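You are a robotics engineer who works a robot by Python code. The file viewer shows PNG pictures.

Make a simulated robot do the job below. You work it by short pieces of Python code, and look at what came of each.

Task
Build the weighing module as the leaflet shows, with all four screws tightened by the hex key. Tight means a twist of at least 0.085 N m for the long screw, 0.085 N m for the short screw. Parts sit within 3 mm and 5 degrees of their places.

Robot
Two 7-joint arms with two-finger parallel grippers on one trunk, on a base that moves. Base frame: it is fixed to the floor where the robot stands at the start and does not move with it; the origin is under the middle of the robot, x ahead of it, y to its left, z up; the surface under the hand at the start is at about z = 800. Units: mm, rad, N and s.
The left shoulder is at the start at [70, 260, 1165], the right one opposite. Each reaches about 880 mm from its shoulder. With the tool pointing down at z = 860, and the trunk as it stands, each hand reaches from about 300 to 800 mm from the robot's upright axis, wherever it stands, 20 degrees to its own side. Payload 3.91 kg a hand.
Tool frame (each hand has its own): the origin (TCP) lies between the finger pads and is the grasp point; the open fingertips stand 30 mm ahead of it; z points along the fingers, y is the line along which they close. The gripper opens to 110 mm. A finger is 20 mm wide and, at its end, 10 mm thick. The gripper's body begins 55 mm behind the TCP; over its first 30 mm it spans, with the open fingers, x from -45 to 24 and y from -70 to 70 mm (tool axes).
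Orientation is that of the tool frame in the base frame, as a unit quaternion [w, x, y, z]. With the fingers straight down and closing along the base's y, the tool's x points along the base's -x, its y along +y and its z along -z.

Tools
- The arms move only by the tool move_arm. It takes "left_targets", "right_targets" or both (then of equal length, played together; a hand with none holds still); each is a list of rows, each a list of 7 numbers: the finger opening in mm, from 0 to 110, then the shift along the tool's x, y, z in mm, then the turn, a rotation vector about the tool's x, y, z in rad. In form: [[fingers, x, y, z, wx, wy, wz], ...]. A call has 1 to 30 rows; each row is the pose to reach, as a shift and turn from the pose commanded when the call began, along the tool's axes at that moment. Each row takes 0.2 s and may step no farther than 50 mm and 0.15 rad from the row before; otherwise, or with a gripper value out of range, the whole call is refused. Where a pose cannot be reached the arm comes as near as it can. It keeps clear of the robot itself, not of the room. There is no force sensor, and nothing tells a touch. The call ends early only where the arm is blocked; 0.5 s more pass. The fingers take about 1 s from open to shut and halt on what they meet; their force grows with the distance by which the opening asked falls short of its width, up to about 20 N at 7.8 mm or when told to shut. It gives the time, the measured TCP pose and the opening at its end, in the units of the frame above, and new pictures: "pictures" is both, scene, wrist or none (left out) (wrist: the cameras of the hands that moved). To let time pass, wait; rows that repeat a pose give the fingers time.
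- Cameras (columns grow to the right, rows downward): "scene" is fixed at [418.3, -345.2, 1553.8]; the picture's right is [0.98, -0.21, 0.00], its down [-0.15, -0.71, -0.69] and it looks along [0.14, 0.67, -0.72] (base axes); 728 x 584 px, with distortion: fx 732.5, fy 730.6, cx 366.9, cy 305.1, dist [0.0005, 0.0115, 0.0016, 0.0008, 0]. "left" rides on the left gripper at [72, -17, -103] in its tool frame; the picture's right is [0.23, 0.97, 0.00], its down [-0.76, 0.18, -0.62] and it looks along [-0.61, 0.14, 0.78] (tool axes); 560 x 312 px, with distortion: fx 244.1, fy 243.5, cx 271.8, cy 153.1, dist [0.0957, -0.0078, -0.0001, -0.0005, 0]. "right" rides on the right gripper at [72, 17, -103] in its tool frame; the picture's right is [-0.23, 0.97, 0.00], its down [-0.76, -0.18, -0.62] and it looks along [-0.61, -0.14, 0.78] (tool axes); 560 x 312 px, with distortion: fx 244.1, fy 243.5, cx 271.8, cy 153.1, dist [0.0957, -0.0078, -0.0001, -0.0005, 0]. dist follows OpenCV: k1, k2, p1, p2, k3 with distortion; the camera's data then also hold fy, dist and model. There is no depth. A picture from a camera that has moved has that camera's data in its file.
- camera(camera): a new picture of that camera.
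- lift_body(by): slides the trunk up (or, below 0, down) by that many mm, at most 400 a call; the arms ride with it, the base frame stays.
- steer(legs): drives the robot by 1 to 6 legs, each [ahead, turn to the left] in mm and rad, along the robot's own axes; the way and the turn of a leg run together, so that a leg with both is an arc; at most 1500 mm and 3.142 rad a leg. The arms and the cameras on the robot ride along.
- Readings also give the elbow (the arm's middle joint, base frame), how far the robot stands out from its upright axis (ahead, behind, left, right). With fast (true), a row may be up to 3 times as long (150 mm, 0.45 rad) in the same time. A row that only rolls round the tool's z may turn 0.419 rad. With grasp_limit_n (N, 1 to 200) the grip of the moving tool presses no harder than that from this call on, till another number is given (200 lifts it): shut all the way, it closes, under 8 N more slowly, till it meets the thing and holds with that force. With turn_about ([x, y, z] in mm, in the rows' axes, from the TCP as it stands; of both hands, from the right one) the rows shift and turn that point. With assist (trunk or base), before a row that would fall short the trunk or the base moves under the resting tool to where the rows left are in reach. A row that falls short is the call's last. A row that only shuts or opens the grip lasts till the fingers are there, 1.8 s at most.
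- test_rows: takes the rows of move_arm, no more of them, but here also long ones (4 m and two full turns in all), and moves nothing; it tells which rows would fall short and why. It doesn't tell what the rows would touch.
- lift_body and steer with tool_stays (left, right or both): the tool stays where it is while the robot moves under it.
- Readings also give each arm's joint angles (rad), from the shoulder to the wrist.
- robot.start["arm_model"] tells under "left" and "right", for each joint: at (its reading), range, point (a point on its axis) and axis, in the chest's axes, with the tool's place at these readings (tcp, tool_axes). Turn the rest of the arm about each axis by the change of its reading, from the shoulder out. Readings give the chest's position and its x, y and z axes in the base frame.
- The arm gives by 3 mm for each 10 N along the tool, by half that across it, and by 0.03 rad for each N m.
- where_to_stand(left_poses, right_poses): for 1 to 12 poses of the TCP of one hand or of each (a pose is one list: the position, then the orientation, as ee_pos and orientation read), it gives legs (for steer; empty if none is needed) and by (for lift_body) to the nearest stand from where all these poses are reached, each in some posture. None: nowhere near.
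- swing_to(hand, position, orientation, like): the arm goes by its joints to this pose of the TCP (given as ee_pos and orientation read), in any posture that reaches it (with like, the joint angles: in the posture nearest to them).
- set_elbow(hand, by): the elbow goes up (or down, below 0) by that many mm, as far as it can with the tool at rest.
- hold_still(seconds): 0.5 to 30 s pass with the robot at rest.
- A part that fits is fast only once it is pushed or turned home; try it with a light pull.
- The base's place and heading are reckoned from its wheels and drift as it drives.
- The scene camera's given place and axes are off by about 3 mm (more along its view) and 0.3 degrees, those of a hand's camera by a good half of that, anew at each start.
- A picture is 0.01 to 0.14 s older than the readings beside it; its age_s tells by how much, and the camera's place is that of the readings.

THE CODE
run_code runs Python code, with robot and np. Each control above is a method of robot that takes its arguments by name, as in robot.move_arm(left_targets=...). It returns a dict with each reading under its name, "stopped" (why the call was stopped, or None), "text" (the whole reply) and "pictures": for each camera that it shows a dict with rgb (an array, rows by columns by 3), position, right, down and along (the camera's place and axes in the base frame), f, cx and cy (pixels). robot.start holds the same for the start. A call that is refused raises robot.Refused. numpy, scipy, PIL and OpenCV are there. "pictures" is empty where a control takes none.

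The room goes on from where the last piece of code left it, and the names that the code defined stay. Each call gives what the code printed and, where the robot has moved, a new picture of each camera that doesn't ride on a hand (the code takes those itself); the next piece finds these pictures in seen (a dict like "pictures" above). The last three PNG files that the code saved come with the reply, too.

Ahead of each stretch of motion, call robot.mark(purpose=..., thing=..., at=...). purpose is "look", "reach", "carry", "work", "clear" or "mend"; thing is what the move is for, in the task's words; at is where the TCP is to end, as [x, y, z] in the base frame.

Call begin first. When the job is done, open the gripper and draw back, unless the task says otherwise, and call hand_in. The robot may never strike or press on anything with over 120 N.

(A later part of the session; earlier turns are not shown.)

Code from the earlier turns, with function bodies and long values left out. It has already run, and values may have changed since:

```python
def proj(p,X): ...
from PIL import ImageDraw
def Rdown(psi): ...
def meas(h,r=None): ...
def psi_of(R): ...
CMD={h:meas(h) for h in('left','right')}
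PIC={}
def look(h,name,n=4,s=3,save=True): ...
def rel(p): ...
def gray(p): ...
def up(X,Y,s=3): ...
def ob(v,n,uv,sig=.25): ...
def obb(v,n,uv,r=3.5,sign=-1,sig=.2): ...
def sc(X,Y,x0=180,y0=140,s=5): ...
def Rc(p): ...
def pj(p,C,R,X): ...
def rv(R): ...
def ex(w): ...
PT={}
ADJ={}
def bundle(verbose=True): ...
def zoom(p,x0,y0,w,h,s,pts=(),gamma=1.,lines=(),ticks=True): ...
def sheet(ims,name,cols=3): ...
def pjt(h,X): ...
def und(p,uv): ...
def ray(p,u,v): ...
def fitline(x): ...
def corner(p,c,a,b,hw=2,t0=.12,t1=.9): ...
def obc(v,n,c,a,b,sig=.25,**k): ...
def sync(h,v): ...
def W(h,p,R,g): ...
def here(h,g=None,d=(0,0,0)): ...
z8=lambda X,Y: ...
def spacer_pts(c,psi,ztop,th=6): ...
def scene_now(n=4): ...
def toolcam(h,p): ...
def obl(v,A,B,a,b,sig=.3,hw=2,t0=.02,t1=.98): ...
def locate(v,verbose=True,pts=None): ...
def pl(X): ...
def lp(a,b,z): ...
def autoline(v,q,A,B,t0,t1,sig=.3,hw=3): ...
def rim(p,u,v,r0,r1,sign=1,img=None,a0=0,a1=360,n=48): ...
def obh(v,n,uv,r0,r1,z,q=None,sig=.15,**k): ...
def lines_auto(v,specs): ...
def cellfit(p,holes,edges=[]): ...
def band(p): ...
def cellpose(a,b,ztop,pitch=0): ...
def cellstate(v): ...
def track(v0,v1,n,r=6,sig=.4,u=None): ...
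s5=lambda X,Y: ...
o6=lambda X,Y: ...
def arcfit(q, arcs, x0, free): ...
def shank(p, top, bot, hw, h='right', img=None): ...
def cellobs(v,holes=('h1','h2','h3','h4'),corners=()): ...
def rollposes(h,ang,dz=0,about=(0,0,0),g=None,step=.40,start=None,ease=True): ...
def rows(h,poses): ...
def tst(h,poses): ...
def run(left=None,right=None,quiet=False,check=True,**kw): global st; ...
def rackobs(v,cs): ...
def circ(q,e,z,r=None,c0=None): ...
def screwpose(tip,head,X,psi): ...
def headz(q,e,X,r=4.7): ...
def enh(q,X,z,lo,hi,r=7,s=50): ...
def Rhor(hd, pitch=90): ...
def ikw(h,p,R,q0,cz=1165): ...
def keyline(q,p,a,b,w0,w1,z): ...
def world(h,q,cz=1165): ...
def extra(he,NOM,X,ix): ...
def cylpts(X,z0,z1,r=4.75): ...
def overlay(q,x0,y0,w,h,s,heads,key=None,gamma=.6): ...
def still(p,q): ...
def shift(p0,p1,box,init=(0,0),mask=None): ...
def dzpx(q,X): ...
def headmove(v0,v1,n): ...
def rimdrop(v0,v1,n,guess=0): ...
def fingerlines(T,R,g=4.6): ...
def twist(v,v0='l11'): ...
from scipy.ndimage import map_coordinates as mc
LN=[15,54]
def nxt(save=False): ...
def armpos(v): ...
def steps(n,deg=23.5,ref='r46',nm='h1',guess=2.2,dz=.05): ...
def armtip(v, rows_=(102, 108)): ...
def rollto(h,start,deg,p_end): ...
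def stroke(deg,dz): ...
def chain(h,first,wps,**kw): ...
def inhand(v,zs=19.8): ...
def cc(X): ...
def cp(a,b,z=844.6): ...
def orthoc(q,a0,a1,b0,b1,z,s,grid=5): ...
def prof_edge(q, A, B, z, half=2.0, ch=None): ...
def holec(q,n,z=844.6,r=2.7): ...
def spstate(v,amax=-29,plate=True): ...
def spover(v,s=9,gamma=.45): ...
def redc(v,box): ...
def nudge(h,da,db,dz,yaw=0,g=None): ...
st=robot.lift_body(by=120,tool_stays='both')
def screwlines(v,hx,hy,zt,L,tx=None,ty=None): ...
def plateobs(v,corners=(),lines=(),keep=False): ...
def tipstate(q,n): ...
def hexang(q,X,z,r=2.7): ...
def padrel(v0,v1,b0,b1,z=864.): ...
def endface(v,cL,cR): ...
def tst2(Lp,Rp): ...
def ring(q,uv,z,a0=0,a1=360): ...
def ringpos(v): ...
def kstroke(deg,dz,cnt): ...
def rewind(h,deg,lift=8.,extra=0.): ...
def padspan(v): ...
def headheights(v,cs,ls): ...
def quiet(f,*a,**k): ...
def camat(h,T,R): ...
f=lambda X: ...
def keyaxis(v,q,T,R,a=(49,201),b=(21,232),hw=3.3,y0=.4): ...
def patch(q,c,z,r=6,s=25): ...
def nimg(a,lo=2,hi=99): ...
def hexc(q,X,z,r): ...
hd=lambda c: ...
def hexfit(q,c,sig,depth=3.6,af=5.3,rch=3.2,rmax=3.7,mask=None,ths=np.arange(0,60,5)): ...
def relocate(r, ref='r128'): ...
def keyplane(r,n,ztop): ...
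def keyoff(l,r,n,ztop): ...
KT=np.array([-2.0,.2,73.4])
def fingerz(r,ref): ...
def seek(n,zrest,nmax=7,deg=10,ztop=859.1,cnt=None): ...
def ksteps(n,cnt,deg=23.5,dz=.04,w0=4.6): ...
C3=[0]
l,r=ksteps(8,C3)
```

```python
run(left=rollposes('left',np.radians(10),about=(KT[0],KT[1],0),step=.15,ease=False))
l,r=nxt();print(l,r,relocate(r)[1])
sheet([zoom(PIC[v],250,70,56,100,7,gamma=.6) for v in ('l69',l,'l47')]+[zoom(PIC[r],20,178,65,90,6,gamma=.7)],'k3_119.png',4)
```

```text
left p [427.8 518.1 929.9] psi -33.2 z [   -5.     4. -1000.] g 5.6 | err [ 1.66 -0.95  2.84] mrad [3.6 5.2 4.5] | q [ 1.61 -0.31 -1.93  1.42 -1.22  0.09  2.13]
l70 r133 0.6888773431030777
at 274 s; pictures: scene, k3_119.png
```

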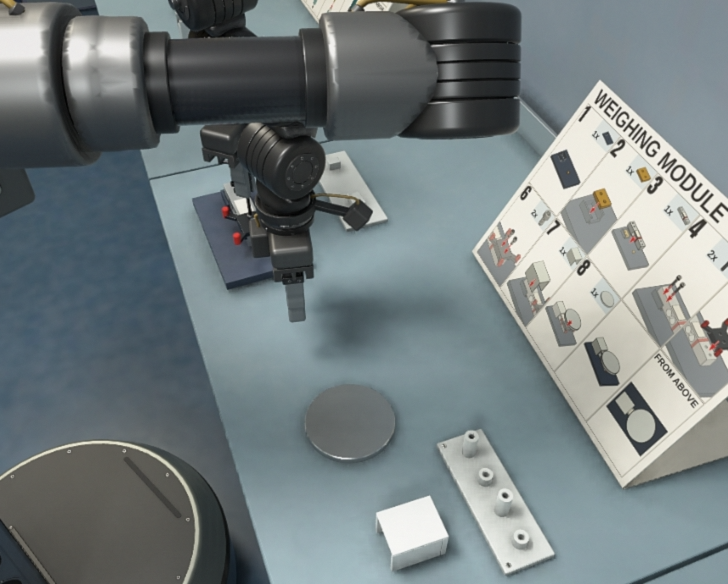

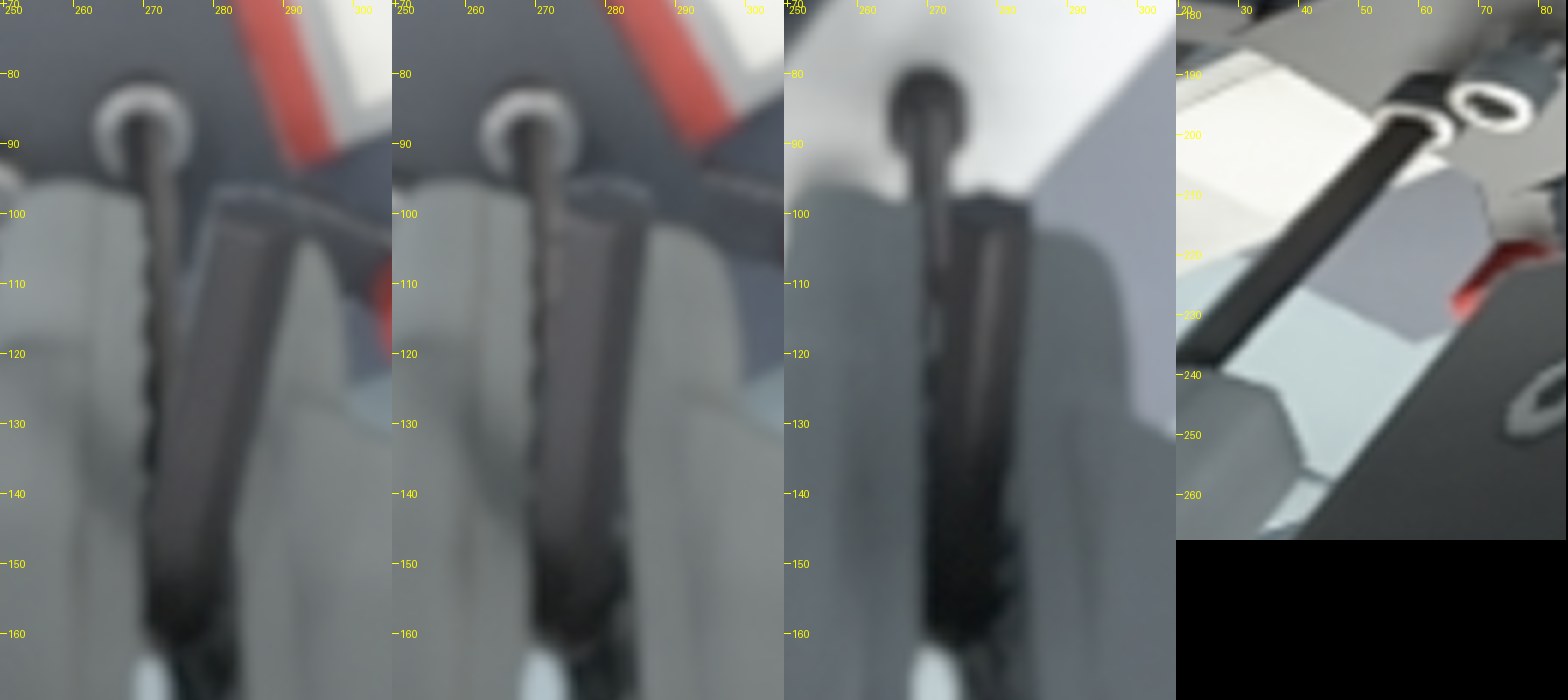

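```python
ps=rollposes('left',-np.radians(10),step=.1,about=(KT[0],KT[1],0),ease=False)
s0=ps[-1];up_=(s0[0]+[0,0,12.5],s0[1],0.)
Re=Rdown(350)
# command that centred the tip on h3 (psi 0): use the same offset
off3=np.array([425.91,517.92])-(PT['h3']-Rdown(0)@KT)[:2];print(off3)
tgt=np.r_[(PT['h4']-Re@KT)[:2]+off3,up_[0][2]]
ps=chain('left',ps+[(s0[0]+[0,0,5],s0[1],0.),up_],[(tgt,Re,0.),(tgt-[0,0,2.2],Re,0.)],n=4)
robot.mark(purpose='reach',thing='short screw',at=[float(tgt[0]),float(tgt[1]),937.5])
run(left=ps)
l,r=nxt();look('left',l,n=10,save=False);print(l,r,ringpos(l),armpos(l));keyoff(l,r,'h4',862.6)
sheet([zoom(PIC[l],250,66,52,45,16,gamma=.7),zoom(PIC[r],40,178,50,45,16,gamma=.7)],'k4_120.png',2)
```

```text
[-0.72  0.91]
left p [429.6 499.1 938. ] psi -10.2 z [   -2.     0. -1000.] g 4.7 | err [ 0.21 -1.51  0.64] mrad [ 0.2  2.  -3.7] | q [ 1.55 -0.34 -1.86  1.37 -1.29  0.04  2.51]
l71 r134 [270.41  86.66] [-7.01  5.82]
side off -0.34 (drift fit 1.36) left-cam off (a,b) -0.22 -0.17 -> both (a,b) -0.33 -0.47; tip above 2.0
at 276 s; pictures: scene, k4_120.png
```

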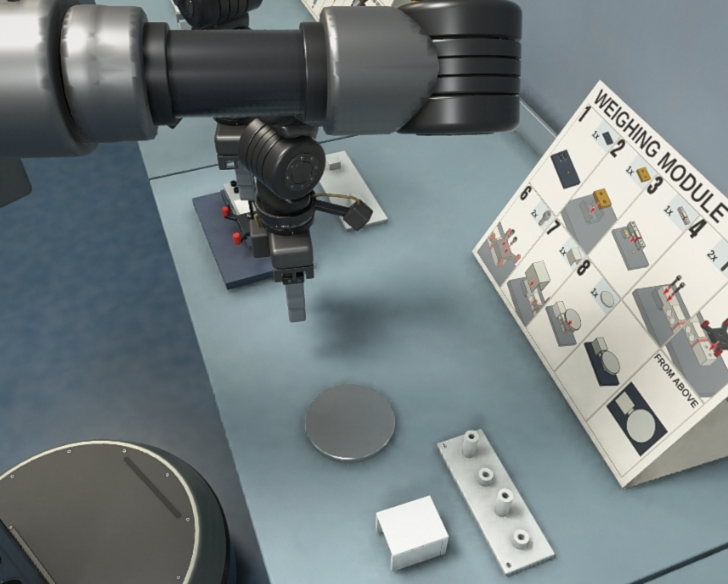

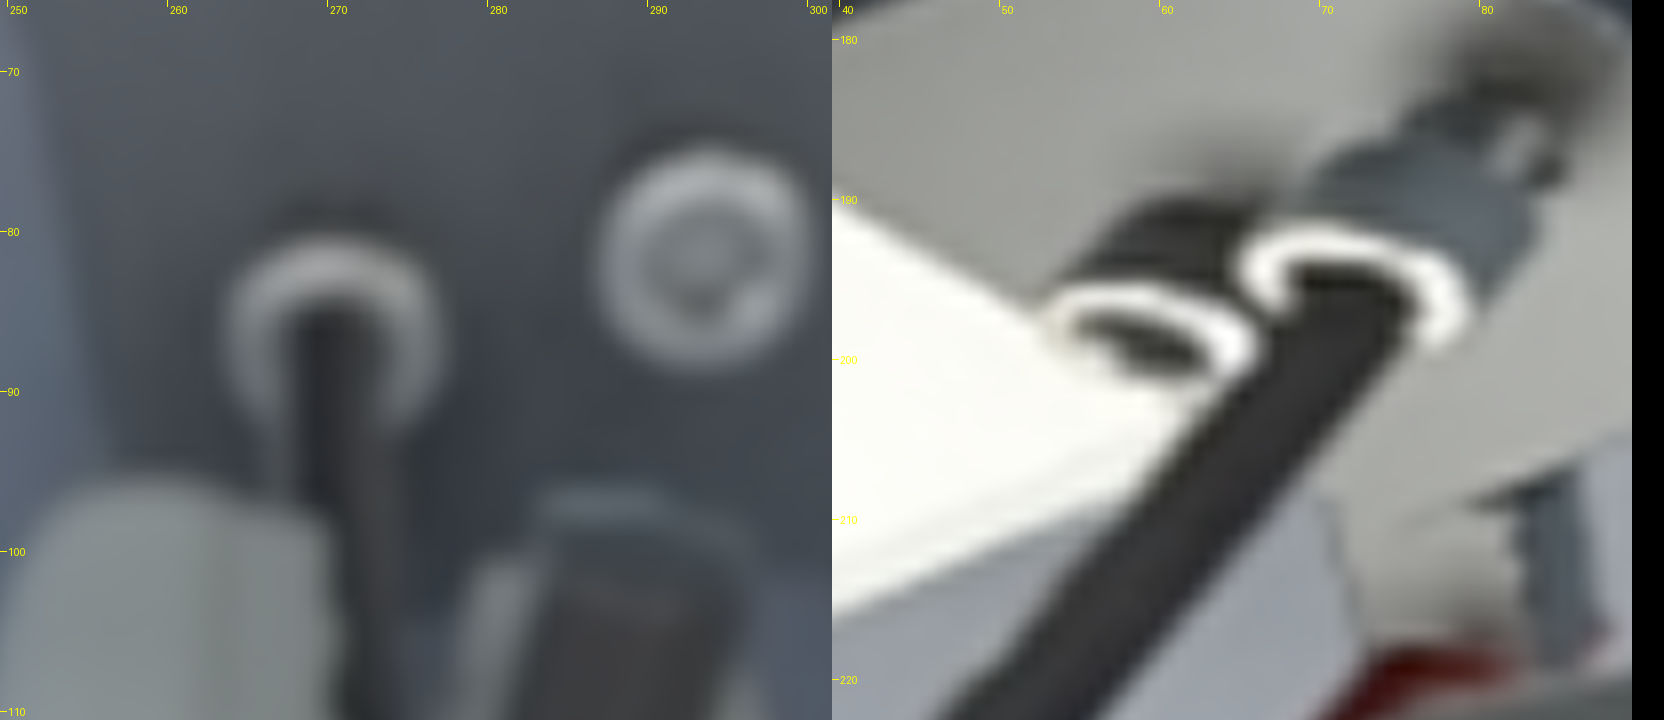

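```python
robot.mark(purpose='work',thing='short screw',at=[429.7,499.3,932.5])
run(left=[nudge('left',.1,.3,-2.),nudge('left',.1,.3,-4.8)])
ok=seek('h4',936.0,nmax=0,ztop=862.6)
l,r='l%d'%LN[0],'r%d'%LN[1]
sheet([zoom(PIC['r134'],10,178,90,90,8,gamma=.7),zoom(PIC[r],10,178,90,90,8,gamma=.7),zoom(PIC[l],255,66,32,45,16,gamma=.7)],'k4_121.png',3) if False else sheet([zoom(PIC['r134'],10,178,80,90,8,gamma=.7),zoom(PIC[r],10,178,80,90,8,gamma=.7),zoom(PIC[l],255,66,32,45,16,gamma=.7)],'k4_121.png',3)
```

```text
left p [430.5 499.3 935.7] psi -10.1 z [   -2.     2. -1000.] g 4.7 | err [ 0.8  -1.27  3.14] mrad [ 2.2  1.8 -1.7] | q [ 1.55 -0.34 -1.87  1.36 -1.28  0.04  2.51]
l72 r135 psi -10.1 z 935.7 err [ 0.8  -1.27  3.14] ring [270.27  86.73] arm [-6.98  5.9 ] | side off 0.48 (drift fit 1.27) left-cam off (a,b) -0.18 0.77 -> both (a,b) -0.33 0.40; tip above -0.3
at 277 s; pictures: scene, k4_121.png
```

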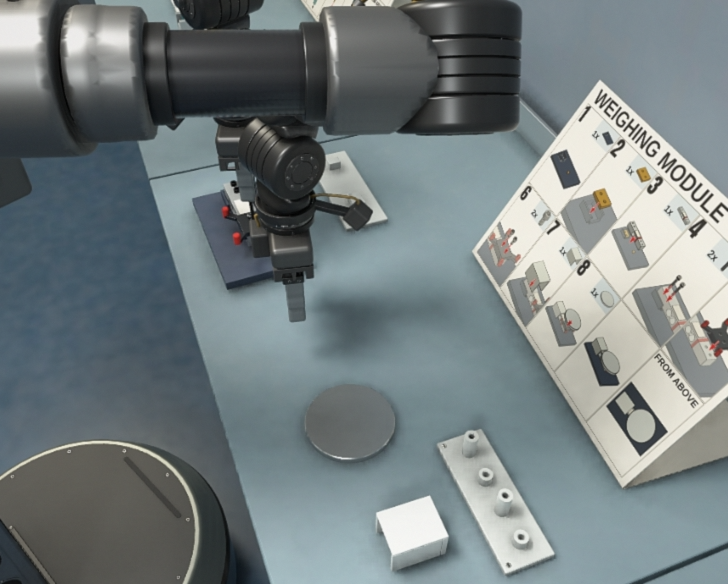

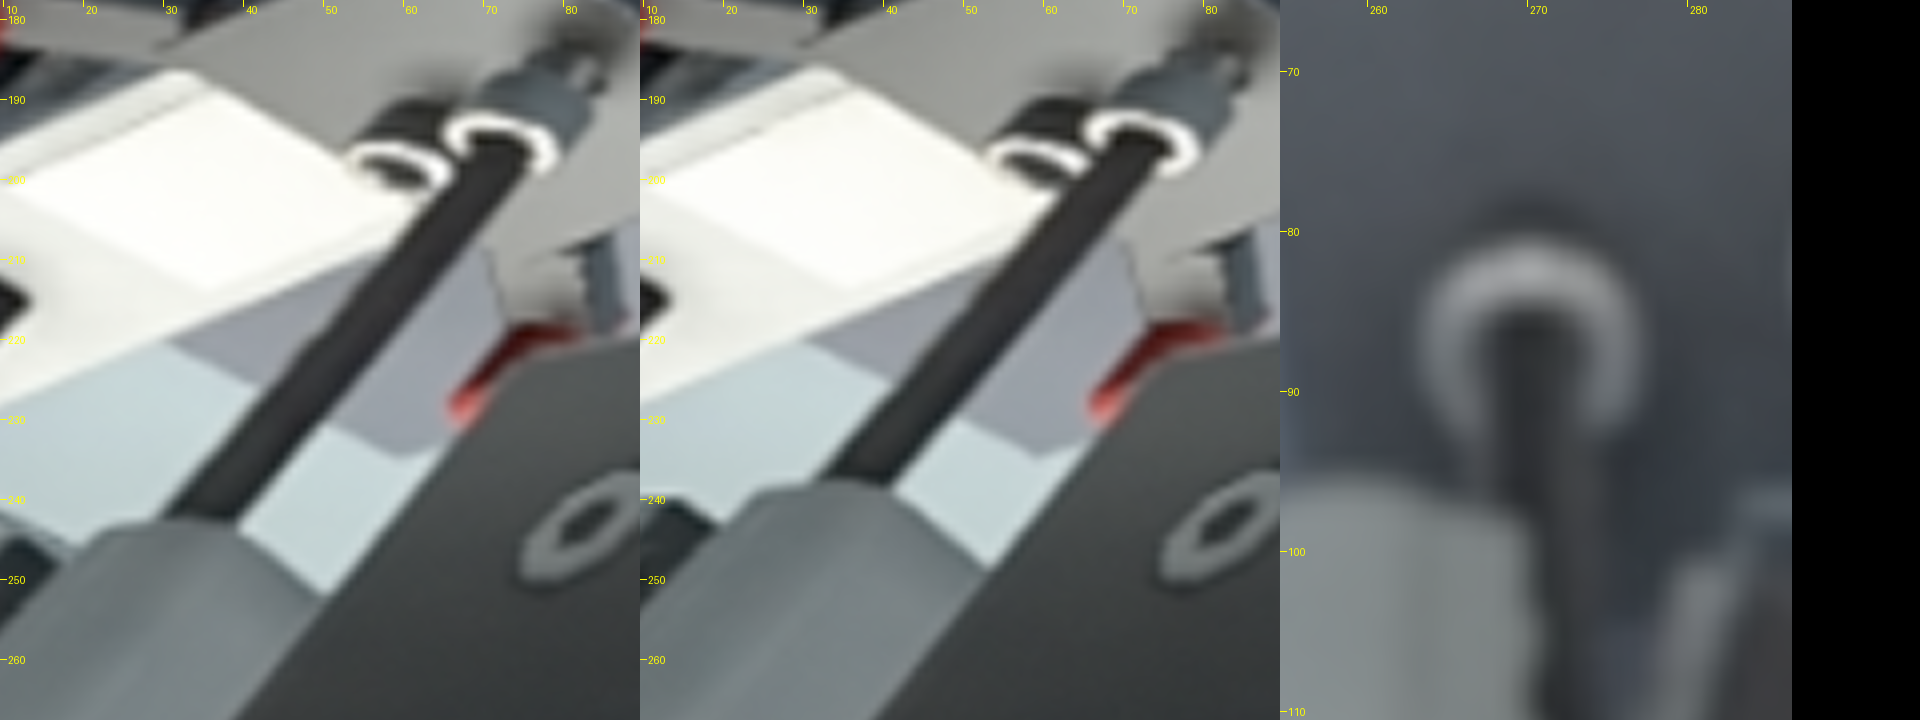

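```python
def hop(deg,da=0,db=0,lift=3.8,extra=0.):
    u=nudge('left',da,db,lift);ps=[u]+rollposes('left',np.radians(deg),about=(KT[0],KT[1],0),step=.2,start=u,ease=False);e=ps[-1]
    return ps+[(e[0]-[0,0,lift*.5],e[1],0.),(e[0]-[0,0,lift+extra],e[1],0.)]
run(left=hop(-20,.15,-.25))
ok=seek('h4',936.0,nmax=0,ztop=862.6)
l,r='l%d'%LN[0],'r%d'%LN[1]
sheet([zoom(PIC['r135'],10,178,80,90,8,gamma=.7),zoom(PIC[r],10,178,80,90,8,gamma=.7),zoom(PIC[l],255,66,32,45,16,gamma=.7)],'k4_122.png',3)
```

```text
left p [429.3 499.8 936.7] psi 10.0 z [    6.     1. -1000.] g 4.7 | err [-0.25  0.12  4.14] mrad [ 0.5 -6.  -0.3] | q [ 1.55 -0.34 -1.86  1.37 -1.29  0.04  2.87]
l73 r136 psi 10.0 z 936.7 err [-0.25  0.12  4.14] ring [270.49  86.74] arm [-6.61  6.19] | side off 0.53 (drift fit 1.09) left-cam off (a,b) -0.19 0.27 -> both (a,b) -0.18 0.50; tip above 0.7
at 278 s; pictures: scene, k4_122.png
```

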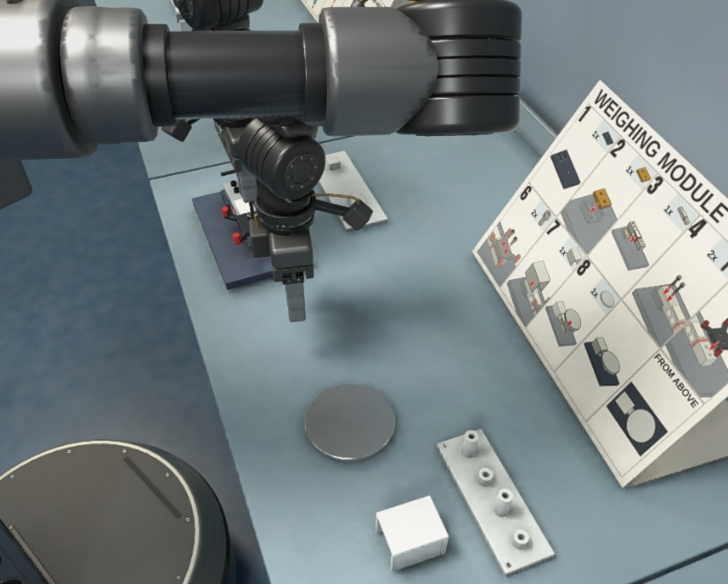

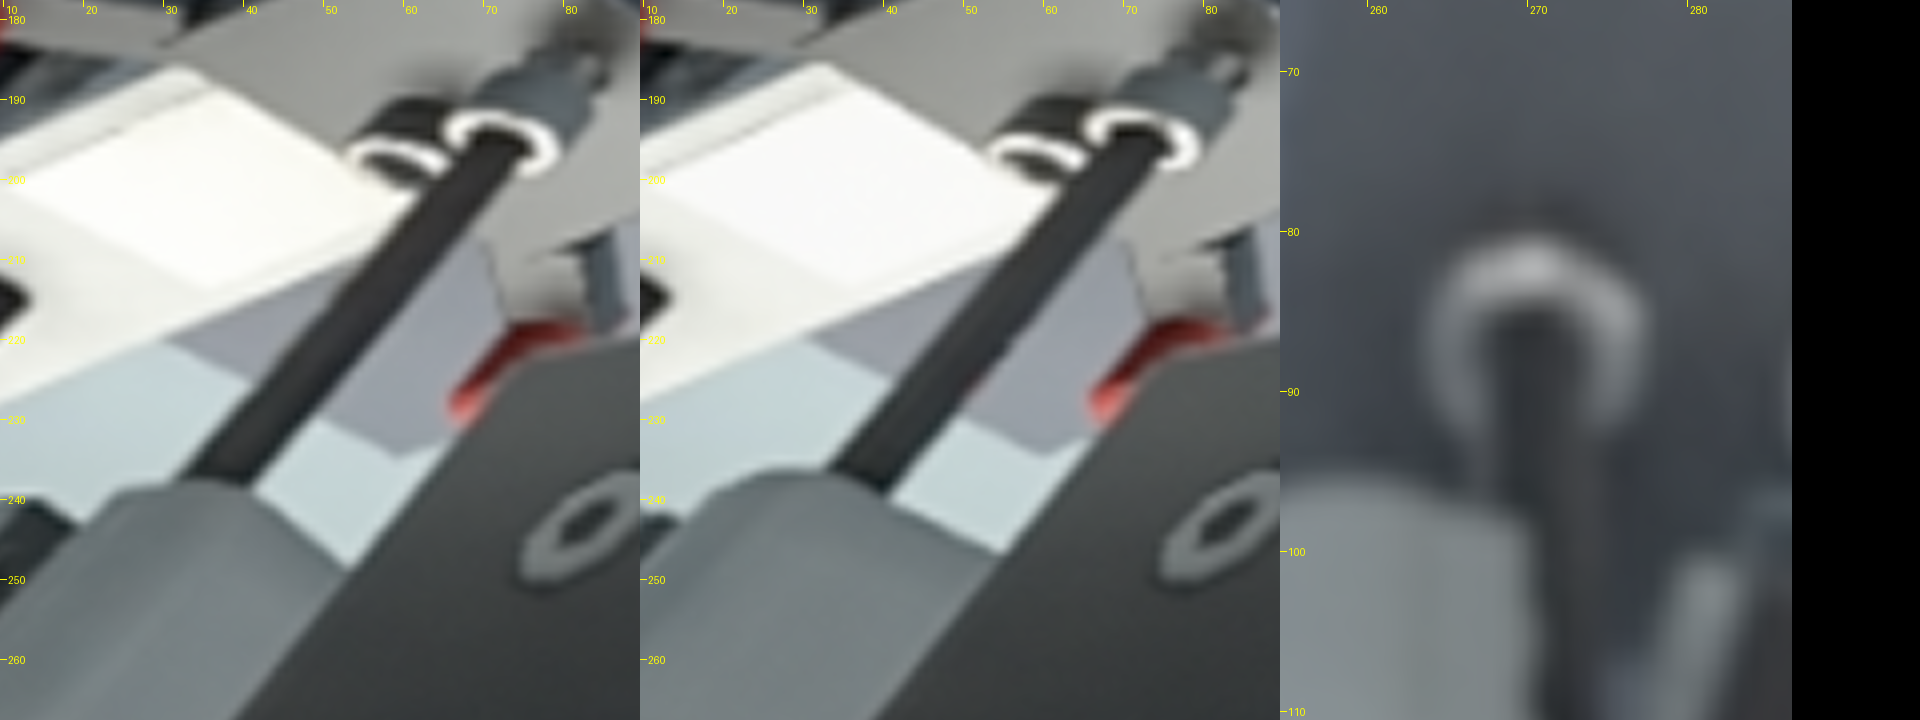

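```python
C4=[0]
s0=nudge('left',.1,-.4,1.6)
ps=[s0]+rollposes('left',np.radians(66),about=(KT[0],KT[1],0),step=.14,start=s0,ease=False);e=ps[-1]
run(left=ps+[(e[0]-[0,0,1.8],e[1],0.)])
ok=seek('h4',936.0,nmax=0,ztop=862.6)
l,r='l%d'%LN[0],'r%d'%LN[1]
sheet([zoom(PIC['r136'],10,178,80,90,8,gamma=.7),zoom(PIC[r],10,178,80,90,8,gamma=.7),zoom(PIC[l],255,66,32,45,16,gamma=.7)],'k4_123.png',3)
```

```text
left p [430.9 501.2 936. ] psi -55.8 z [    2.     4. -1000.] g 4.7 | err [ 1.07 -0.4   3.64] mrad [ 3.5 -1.9  3.6] | q [ 1.67 -0.38 -2.04  1.41 -1.08  0.17  1.81]
l74 r137 psi -55.8 z 936.0 err [ 1.07 -0.4   3.64] ring [270.46  86.73] arm [-0.28  6.26] | side off 0.32 (drift fit 1.04) left-cam off (a,b) 0.40 0.48 -> both (a,b) 0.24 0.41; tip above -0.0
at 281 s; pictures: scene, k4_123.png
```

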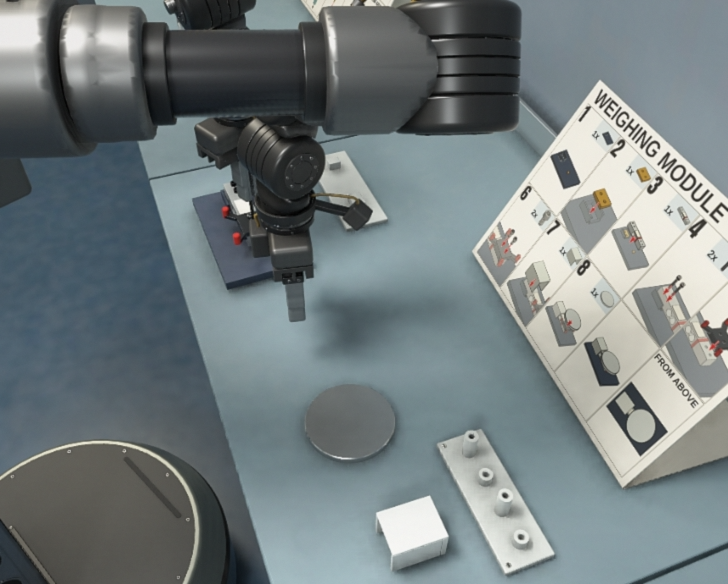

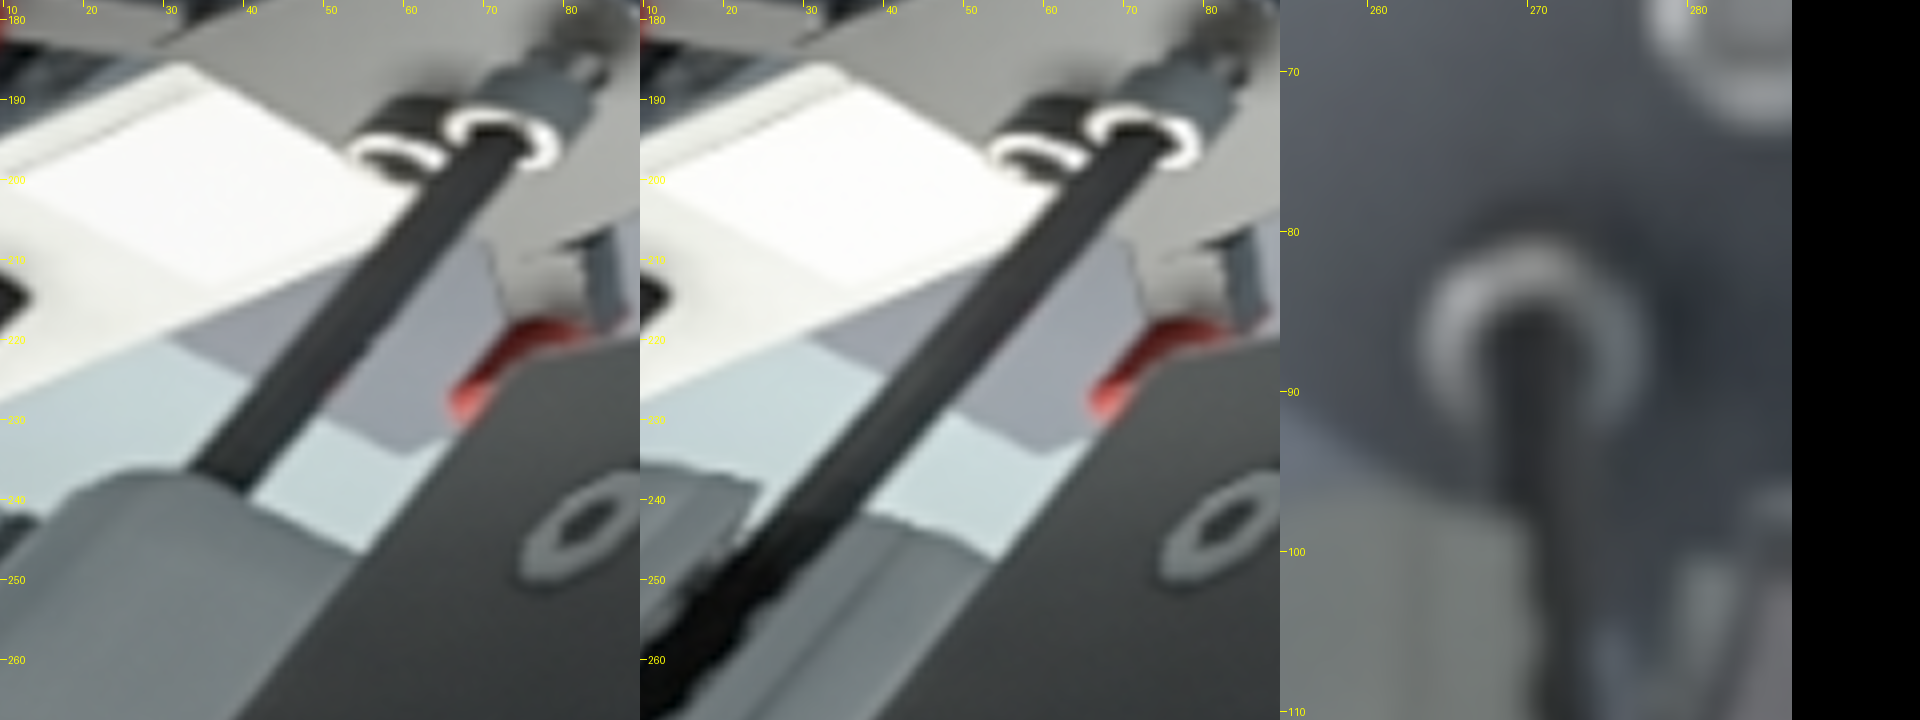

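```python
run(left=hop(-22,-.1,-.2,lift=5.5))
ok=seek('h4',936.0,nmax=0,ztop=862.5)
l,r='l%d'%LN[0],'r%d'%LN[1]
sheet([zoom(PIC['r135'],10,178,80,90,8,gamma=.7),zoom(PIC[r],10,178,80,90,8,gamma=.7),zoom(PIC[l],255,66,32,45,16,gamma=.7)],'k4_124.png',3)
```

```text
left p [429.5 499.8 935.8] psi -34.0 z [    3.     3. -1000.] g 4.7 | err [ 0.37 -1.26  3.44] mrad [ 3.2 -3.1  0.5] | q [ 1.62 -0.36 -1.97  1.4  -1.17  0.11  2.15]
l75 r138 psi -34.0 z 935.8 err [ 0.37 -1.26  3.44] ring [270.41  86.78] arm [-6.9   6.33] | side off 0.41 (drift fit 1.26) left-cam off (a,b) 0.17 0.62 -> both (a,b) -0.02 0.43; tip above -0.1
at 282 s; pictures: scene, k4_124.png
```

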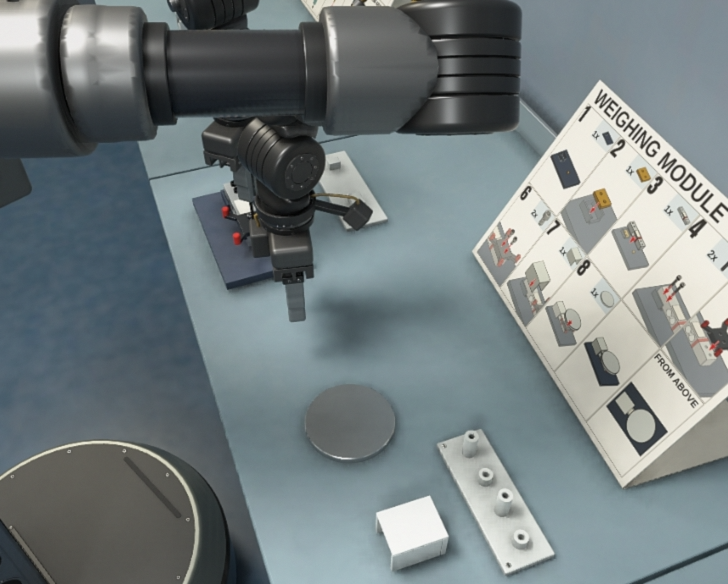

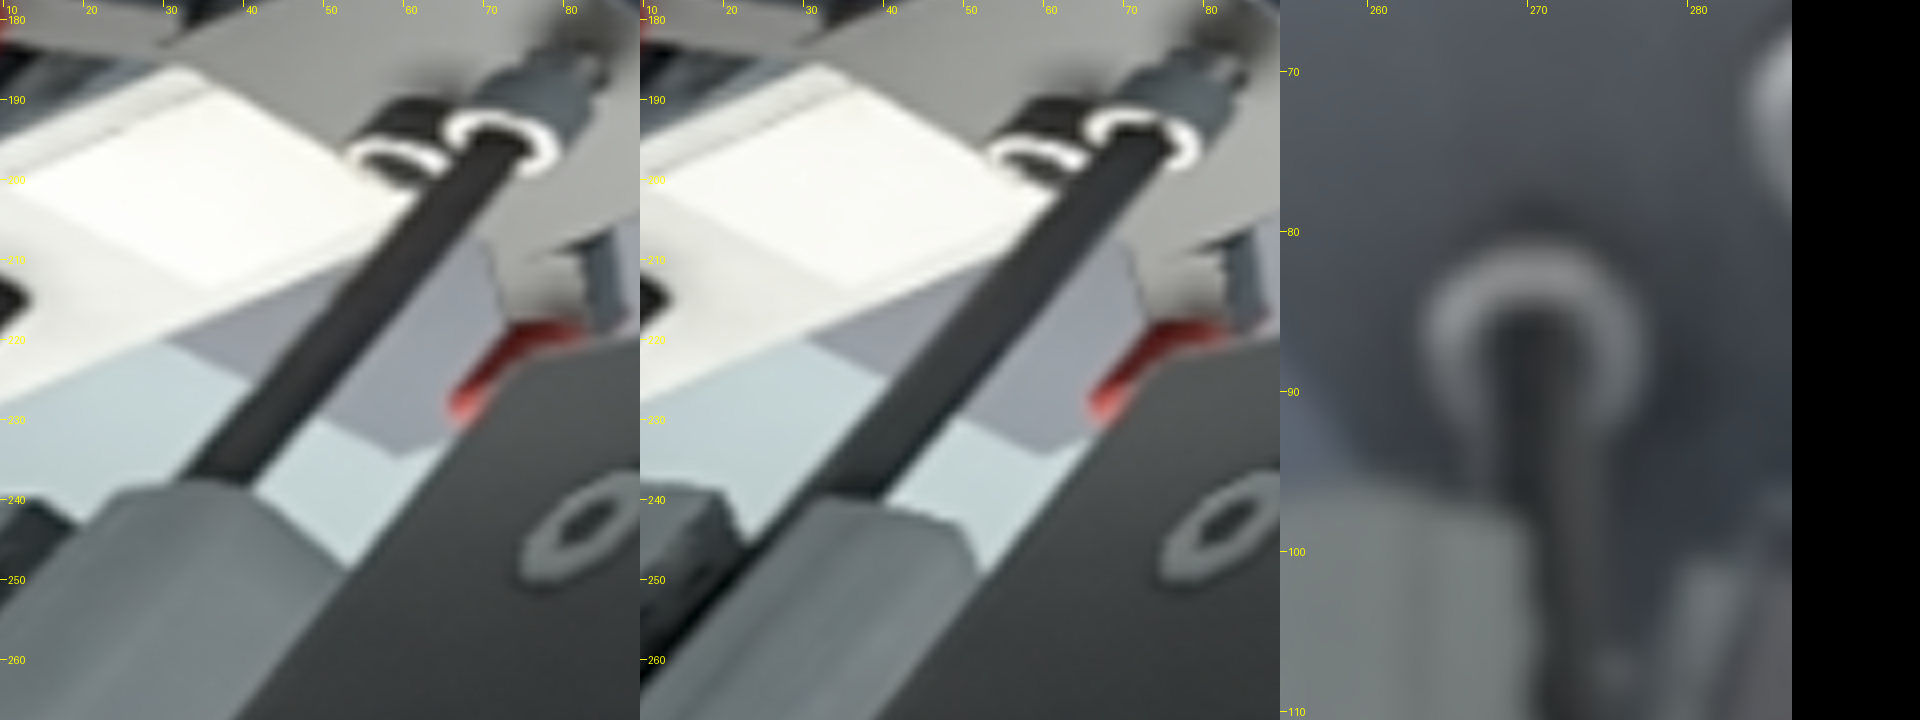

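```python
def fz(r,l,n,ztop):
    # height of the near finger's lower edge over the head's top, from the side picture
    q,_=relocate(r);T,R=PIC[l]['tcp'];ls=[proj(q,c) for c in fingerlines(T,R,4.6)]+[proj(q,cylpts(PT[n],ztop,0,4.8)[0])]
    im=zoom(q,5,185,80,80,8,gamma=.7,lines=ls);ImageDraw.Draw(im).text((400,600),'%s z %.1f psi %.0f'%(r,T[2],psi_of(R)),fill=(255,0,0));return im
KT_=KT.copy()
sheet([fz('r130','l67','h3',859.1),fz('r131','l68','h3',859.1),fz('r128','l65','h3',859.1),fz('r134','l71','h4',862.6),fz('r135','l72','h4',862.6),fz('r136','l73','h4',862.6)],'k4_125.png',3)
for v in('l67','l68','l71','l72','l73'):
    print(v,PIC[v]['tcp'][0][2],quiet(plateobs,v,[('plC',12,90)],[('cL0','cL1',0,.5,.3),('cR0','cR1',0,.55,.3),('bA0','bA1',.1,.7,.3),('plD','plC',.4,.8,.5),('plA','plB',.1,.3,.5)])['tcp'][0])
```

```text
l67 933.8 [426.34 517.76 933.12]
l68 929.8 [426.83 517.39 929.08]
l71 938.0 [429.79 499.77 938.  ]
l72 935.7 [430.3  499.98 935.74]
l73 936.7 [429.65 499.33 935.96]
at 282 s; pictures: k4_125.png
```

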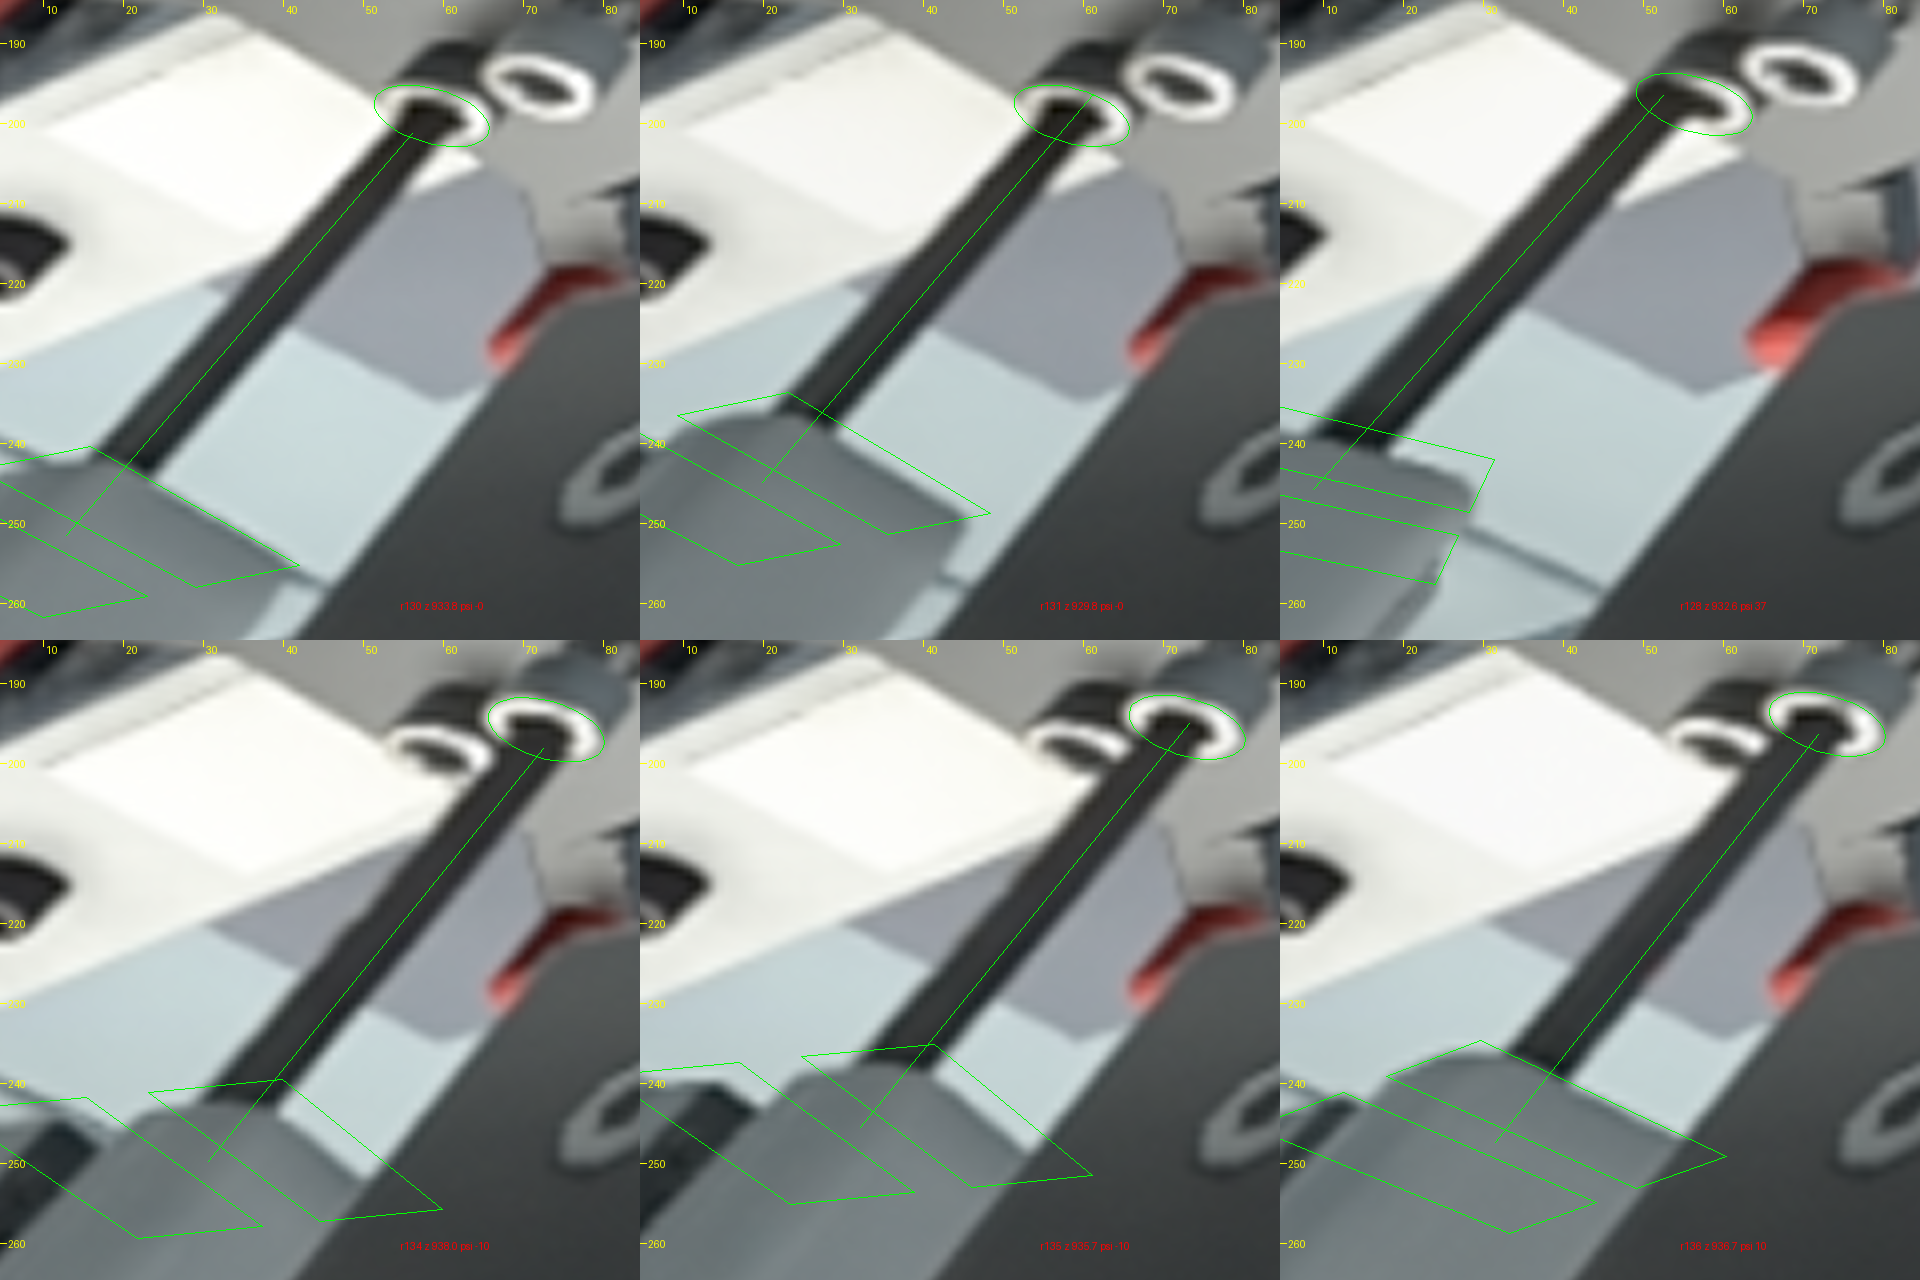

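```python
def h4z(r):
    q,_=relocate(r);out=[]
    def ringz(n,z0,a0,a1):
        uv=proj(q,np.r_[PT[n][:2],z0])[0];g=gray(q);zs=np.arange(z0-2,z0+2.01,.1);sc=[]
        cam=np.arctan2(*(q['position']-PT[n])[1::-1]);a=cam+np.radians(np.linspace(a0,a1,25))
        for z in zs:
            v_=0
            for rr in(3.6,4.0):
                u=proj(q,np.c_[PT[n][0]+rr*np.cos(a),PT[n][1]+rr*np.sin(a),np.full(25,z)]);v_+=mc(g,[u[:,1],u[:,0]],order=3).mean()
            sc.append(v_)
        sc=np.array(sc);w=np.clip(sc-(sc.max()-.3*(sc.max()-sc.min())),0,None);return float((w*zs).sum()/w.sum())
    return ringz('h4',H4Z[0],-35,35)
H4Z=[862.6];print([(v,round(h4z(v),2)) for v in('r128','r131','r134','r135','r136','r137','r138')])
kstroke(288,.6,C4)
ok=seek('h4',935.2,nmax=0,ztop=861.8);l,r='l%d'%LN[0],'r%d'%LN[1];H4Z=[862];print(h4z(r))
sheet([zoom(PIC['r138'],10,178,80,90,8,gamma=.7),zoom(PIC[r],10,178,80,90,8,gamma=.7),zoom(PIC[l],255,66,32,45,16,gamma=.7)],'k4_126.png',3)
```

```text
[('r128', 862.72), ('r131', 862.63), ('r134', 862.69), ('r135', 862.6), ('r136', 862.6), ('r137', 862.48), ('r138', 862.39)]
left p [430.3 498.3 934. ] psi 38.2 z [    4.    -1. -1000.] g 4.7 | err [ 0.85 -0.42  2.24] mrad [-0.6 -4.4  3. ] | q [ 1.73 -0.41 -2.13  1.44 -0.96  0.22 -2.77]
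l76 r139 psi 38.2 z 934.0 err [ 0.85 -0.42  2.24] ring [270.44  86.77] arm [-6.6   6.48] | side off 0.55 (drift fit 1.28) left-cam off (a,b) -0.83 0.73 -> both (a,b) -0.64 0.37; tip above -1.2
861.7553606582851
at 285 s; pictures: scene, k4_126.png
```

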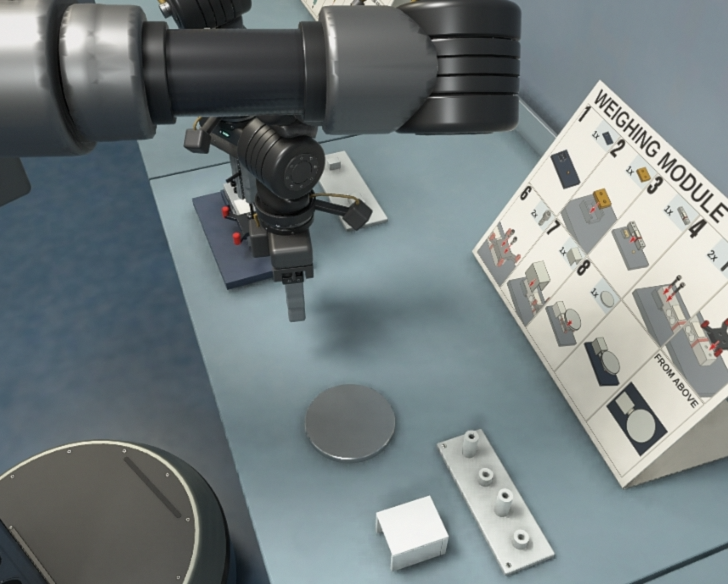

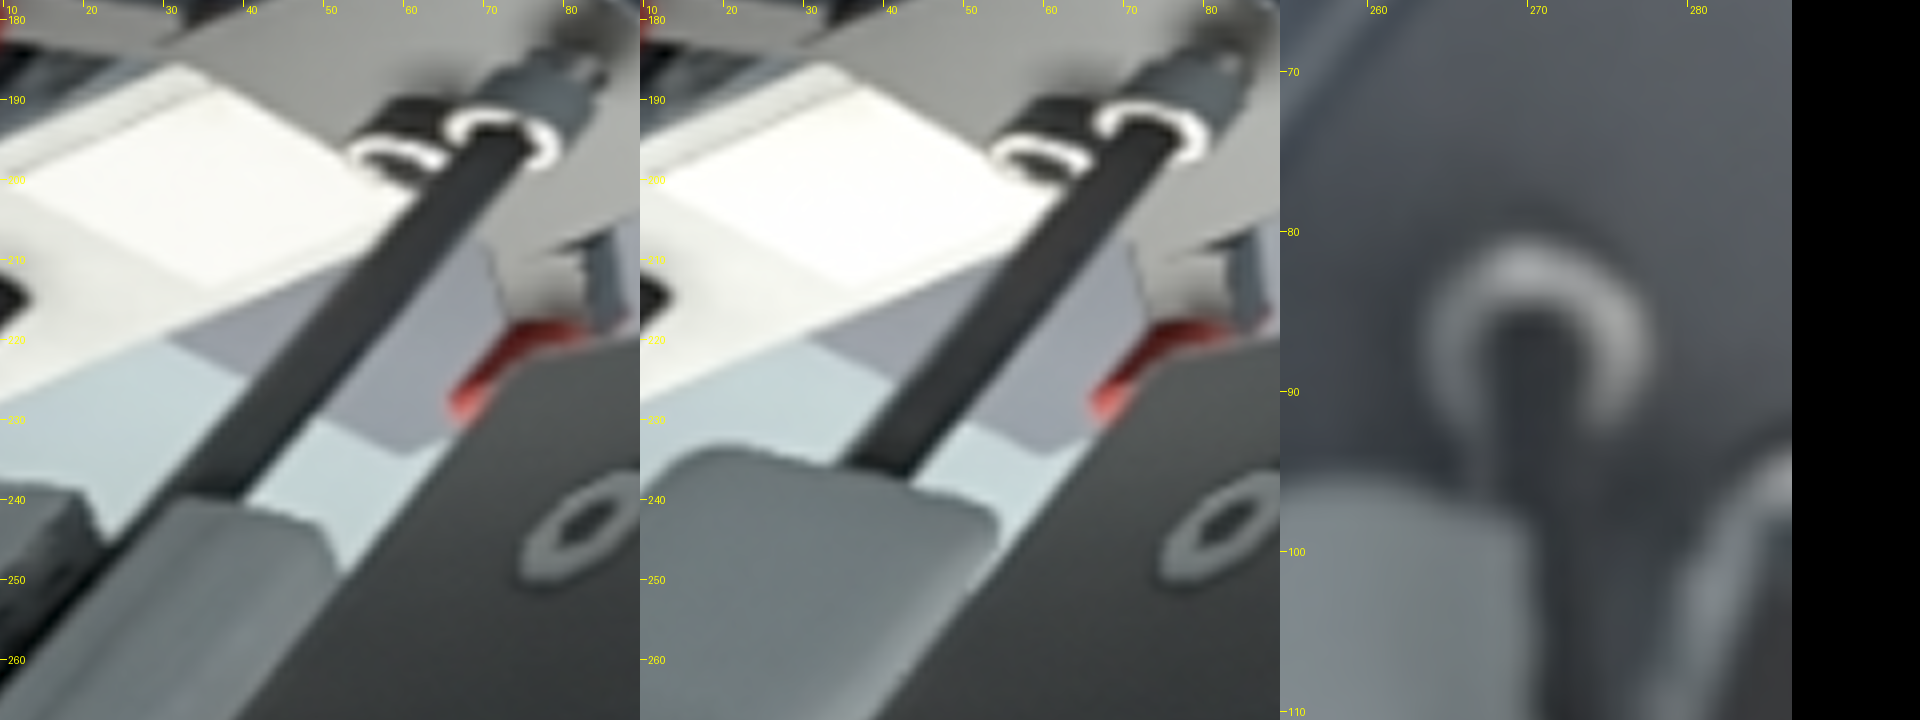

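```python
run(left=rewind('left',310,lift=5.8,extra=.8))
ok=seek('h4',935.0,nmax=0,ztop=861.75);l,r='l%d'%LN[0],'r%d'%LN[1]
sheet([zoom(PIC['r135'],10,178,80,90,8,gamma=.7),zoom(PIC[r],10,178,80,90,8,gamma=.7),zoom(PIC[l],255,66,32,45,16,gamma=.7)],'k4_127.png',3)
```

```text
left p [430.1 500.  934.7] psi -11.9 z [    1.     6. -1000.] g 4.7 | err [ 1.2  -0.33  3.74] mrad [ 6.  -0.6  1.2] | q [ 1.55 -0.34 -1.87  1.36 -1.28  0.04  2.48]
l77 r140 psi -11.9 z 934.7 err [ 1.2  -0.33  3.74] ring [270.34  86.75] arm [-6.45  6.42] | side off 0.46 (drift fit 1.32) left-cam off (a,b) -0.10 0.82 -> both (a,b) -0.28 0.39; tip above -0.4
at 289 s; pictures: scene, k4_127.png
```

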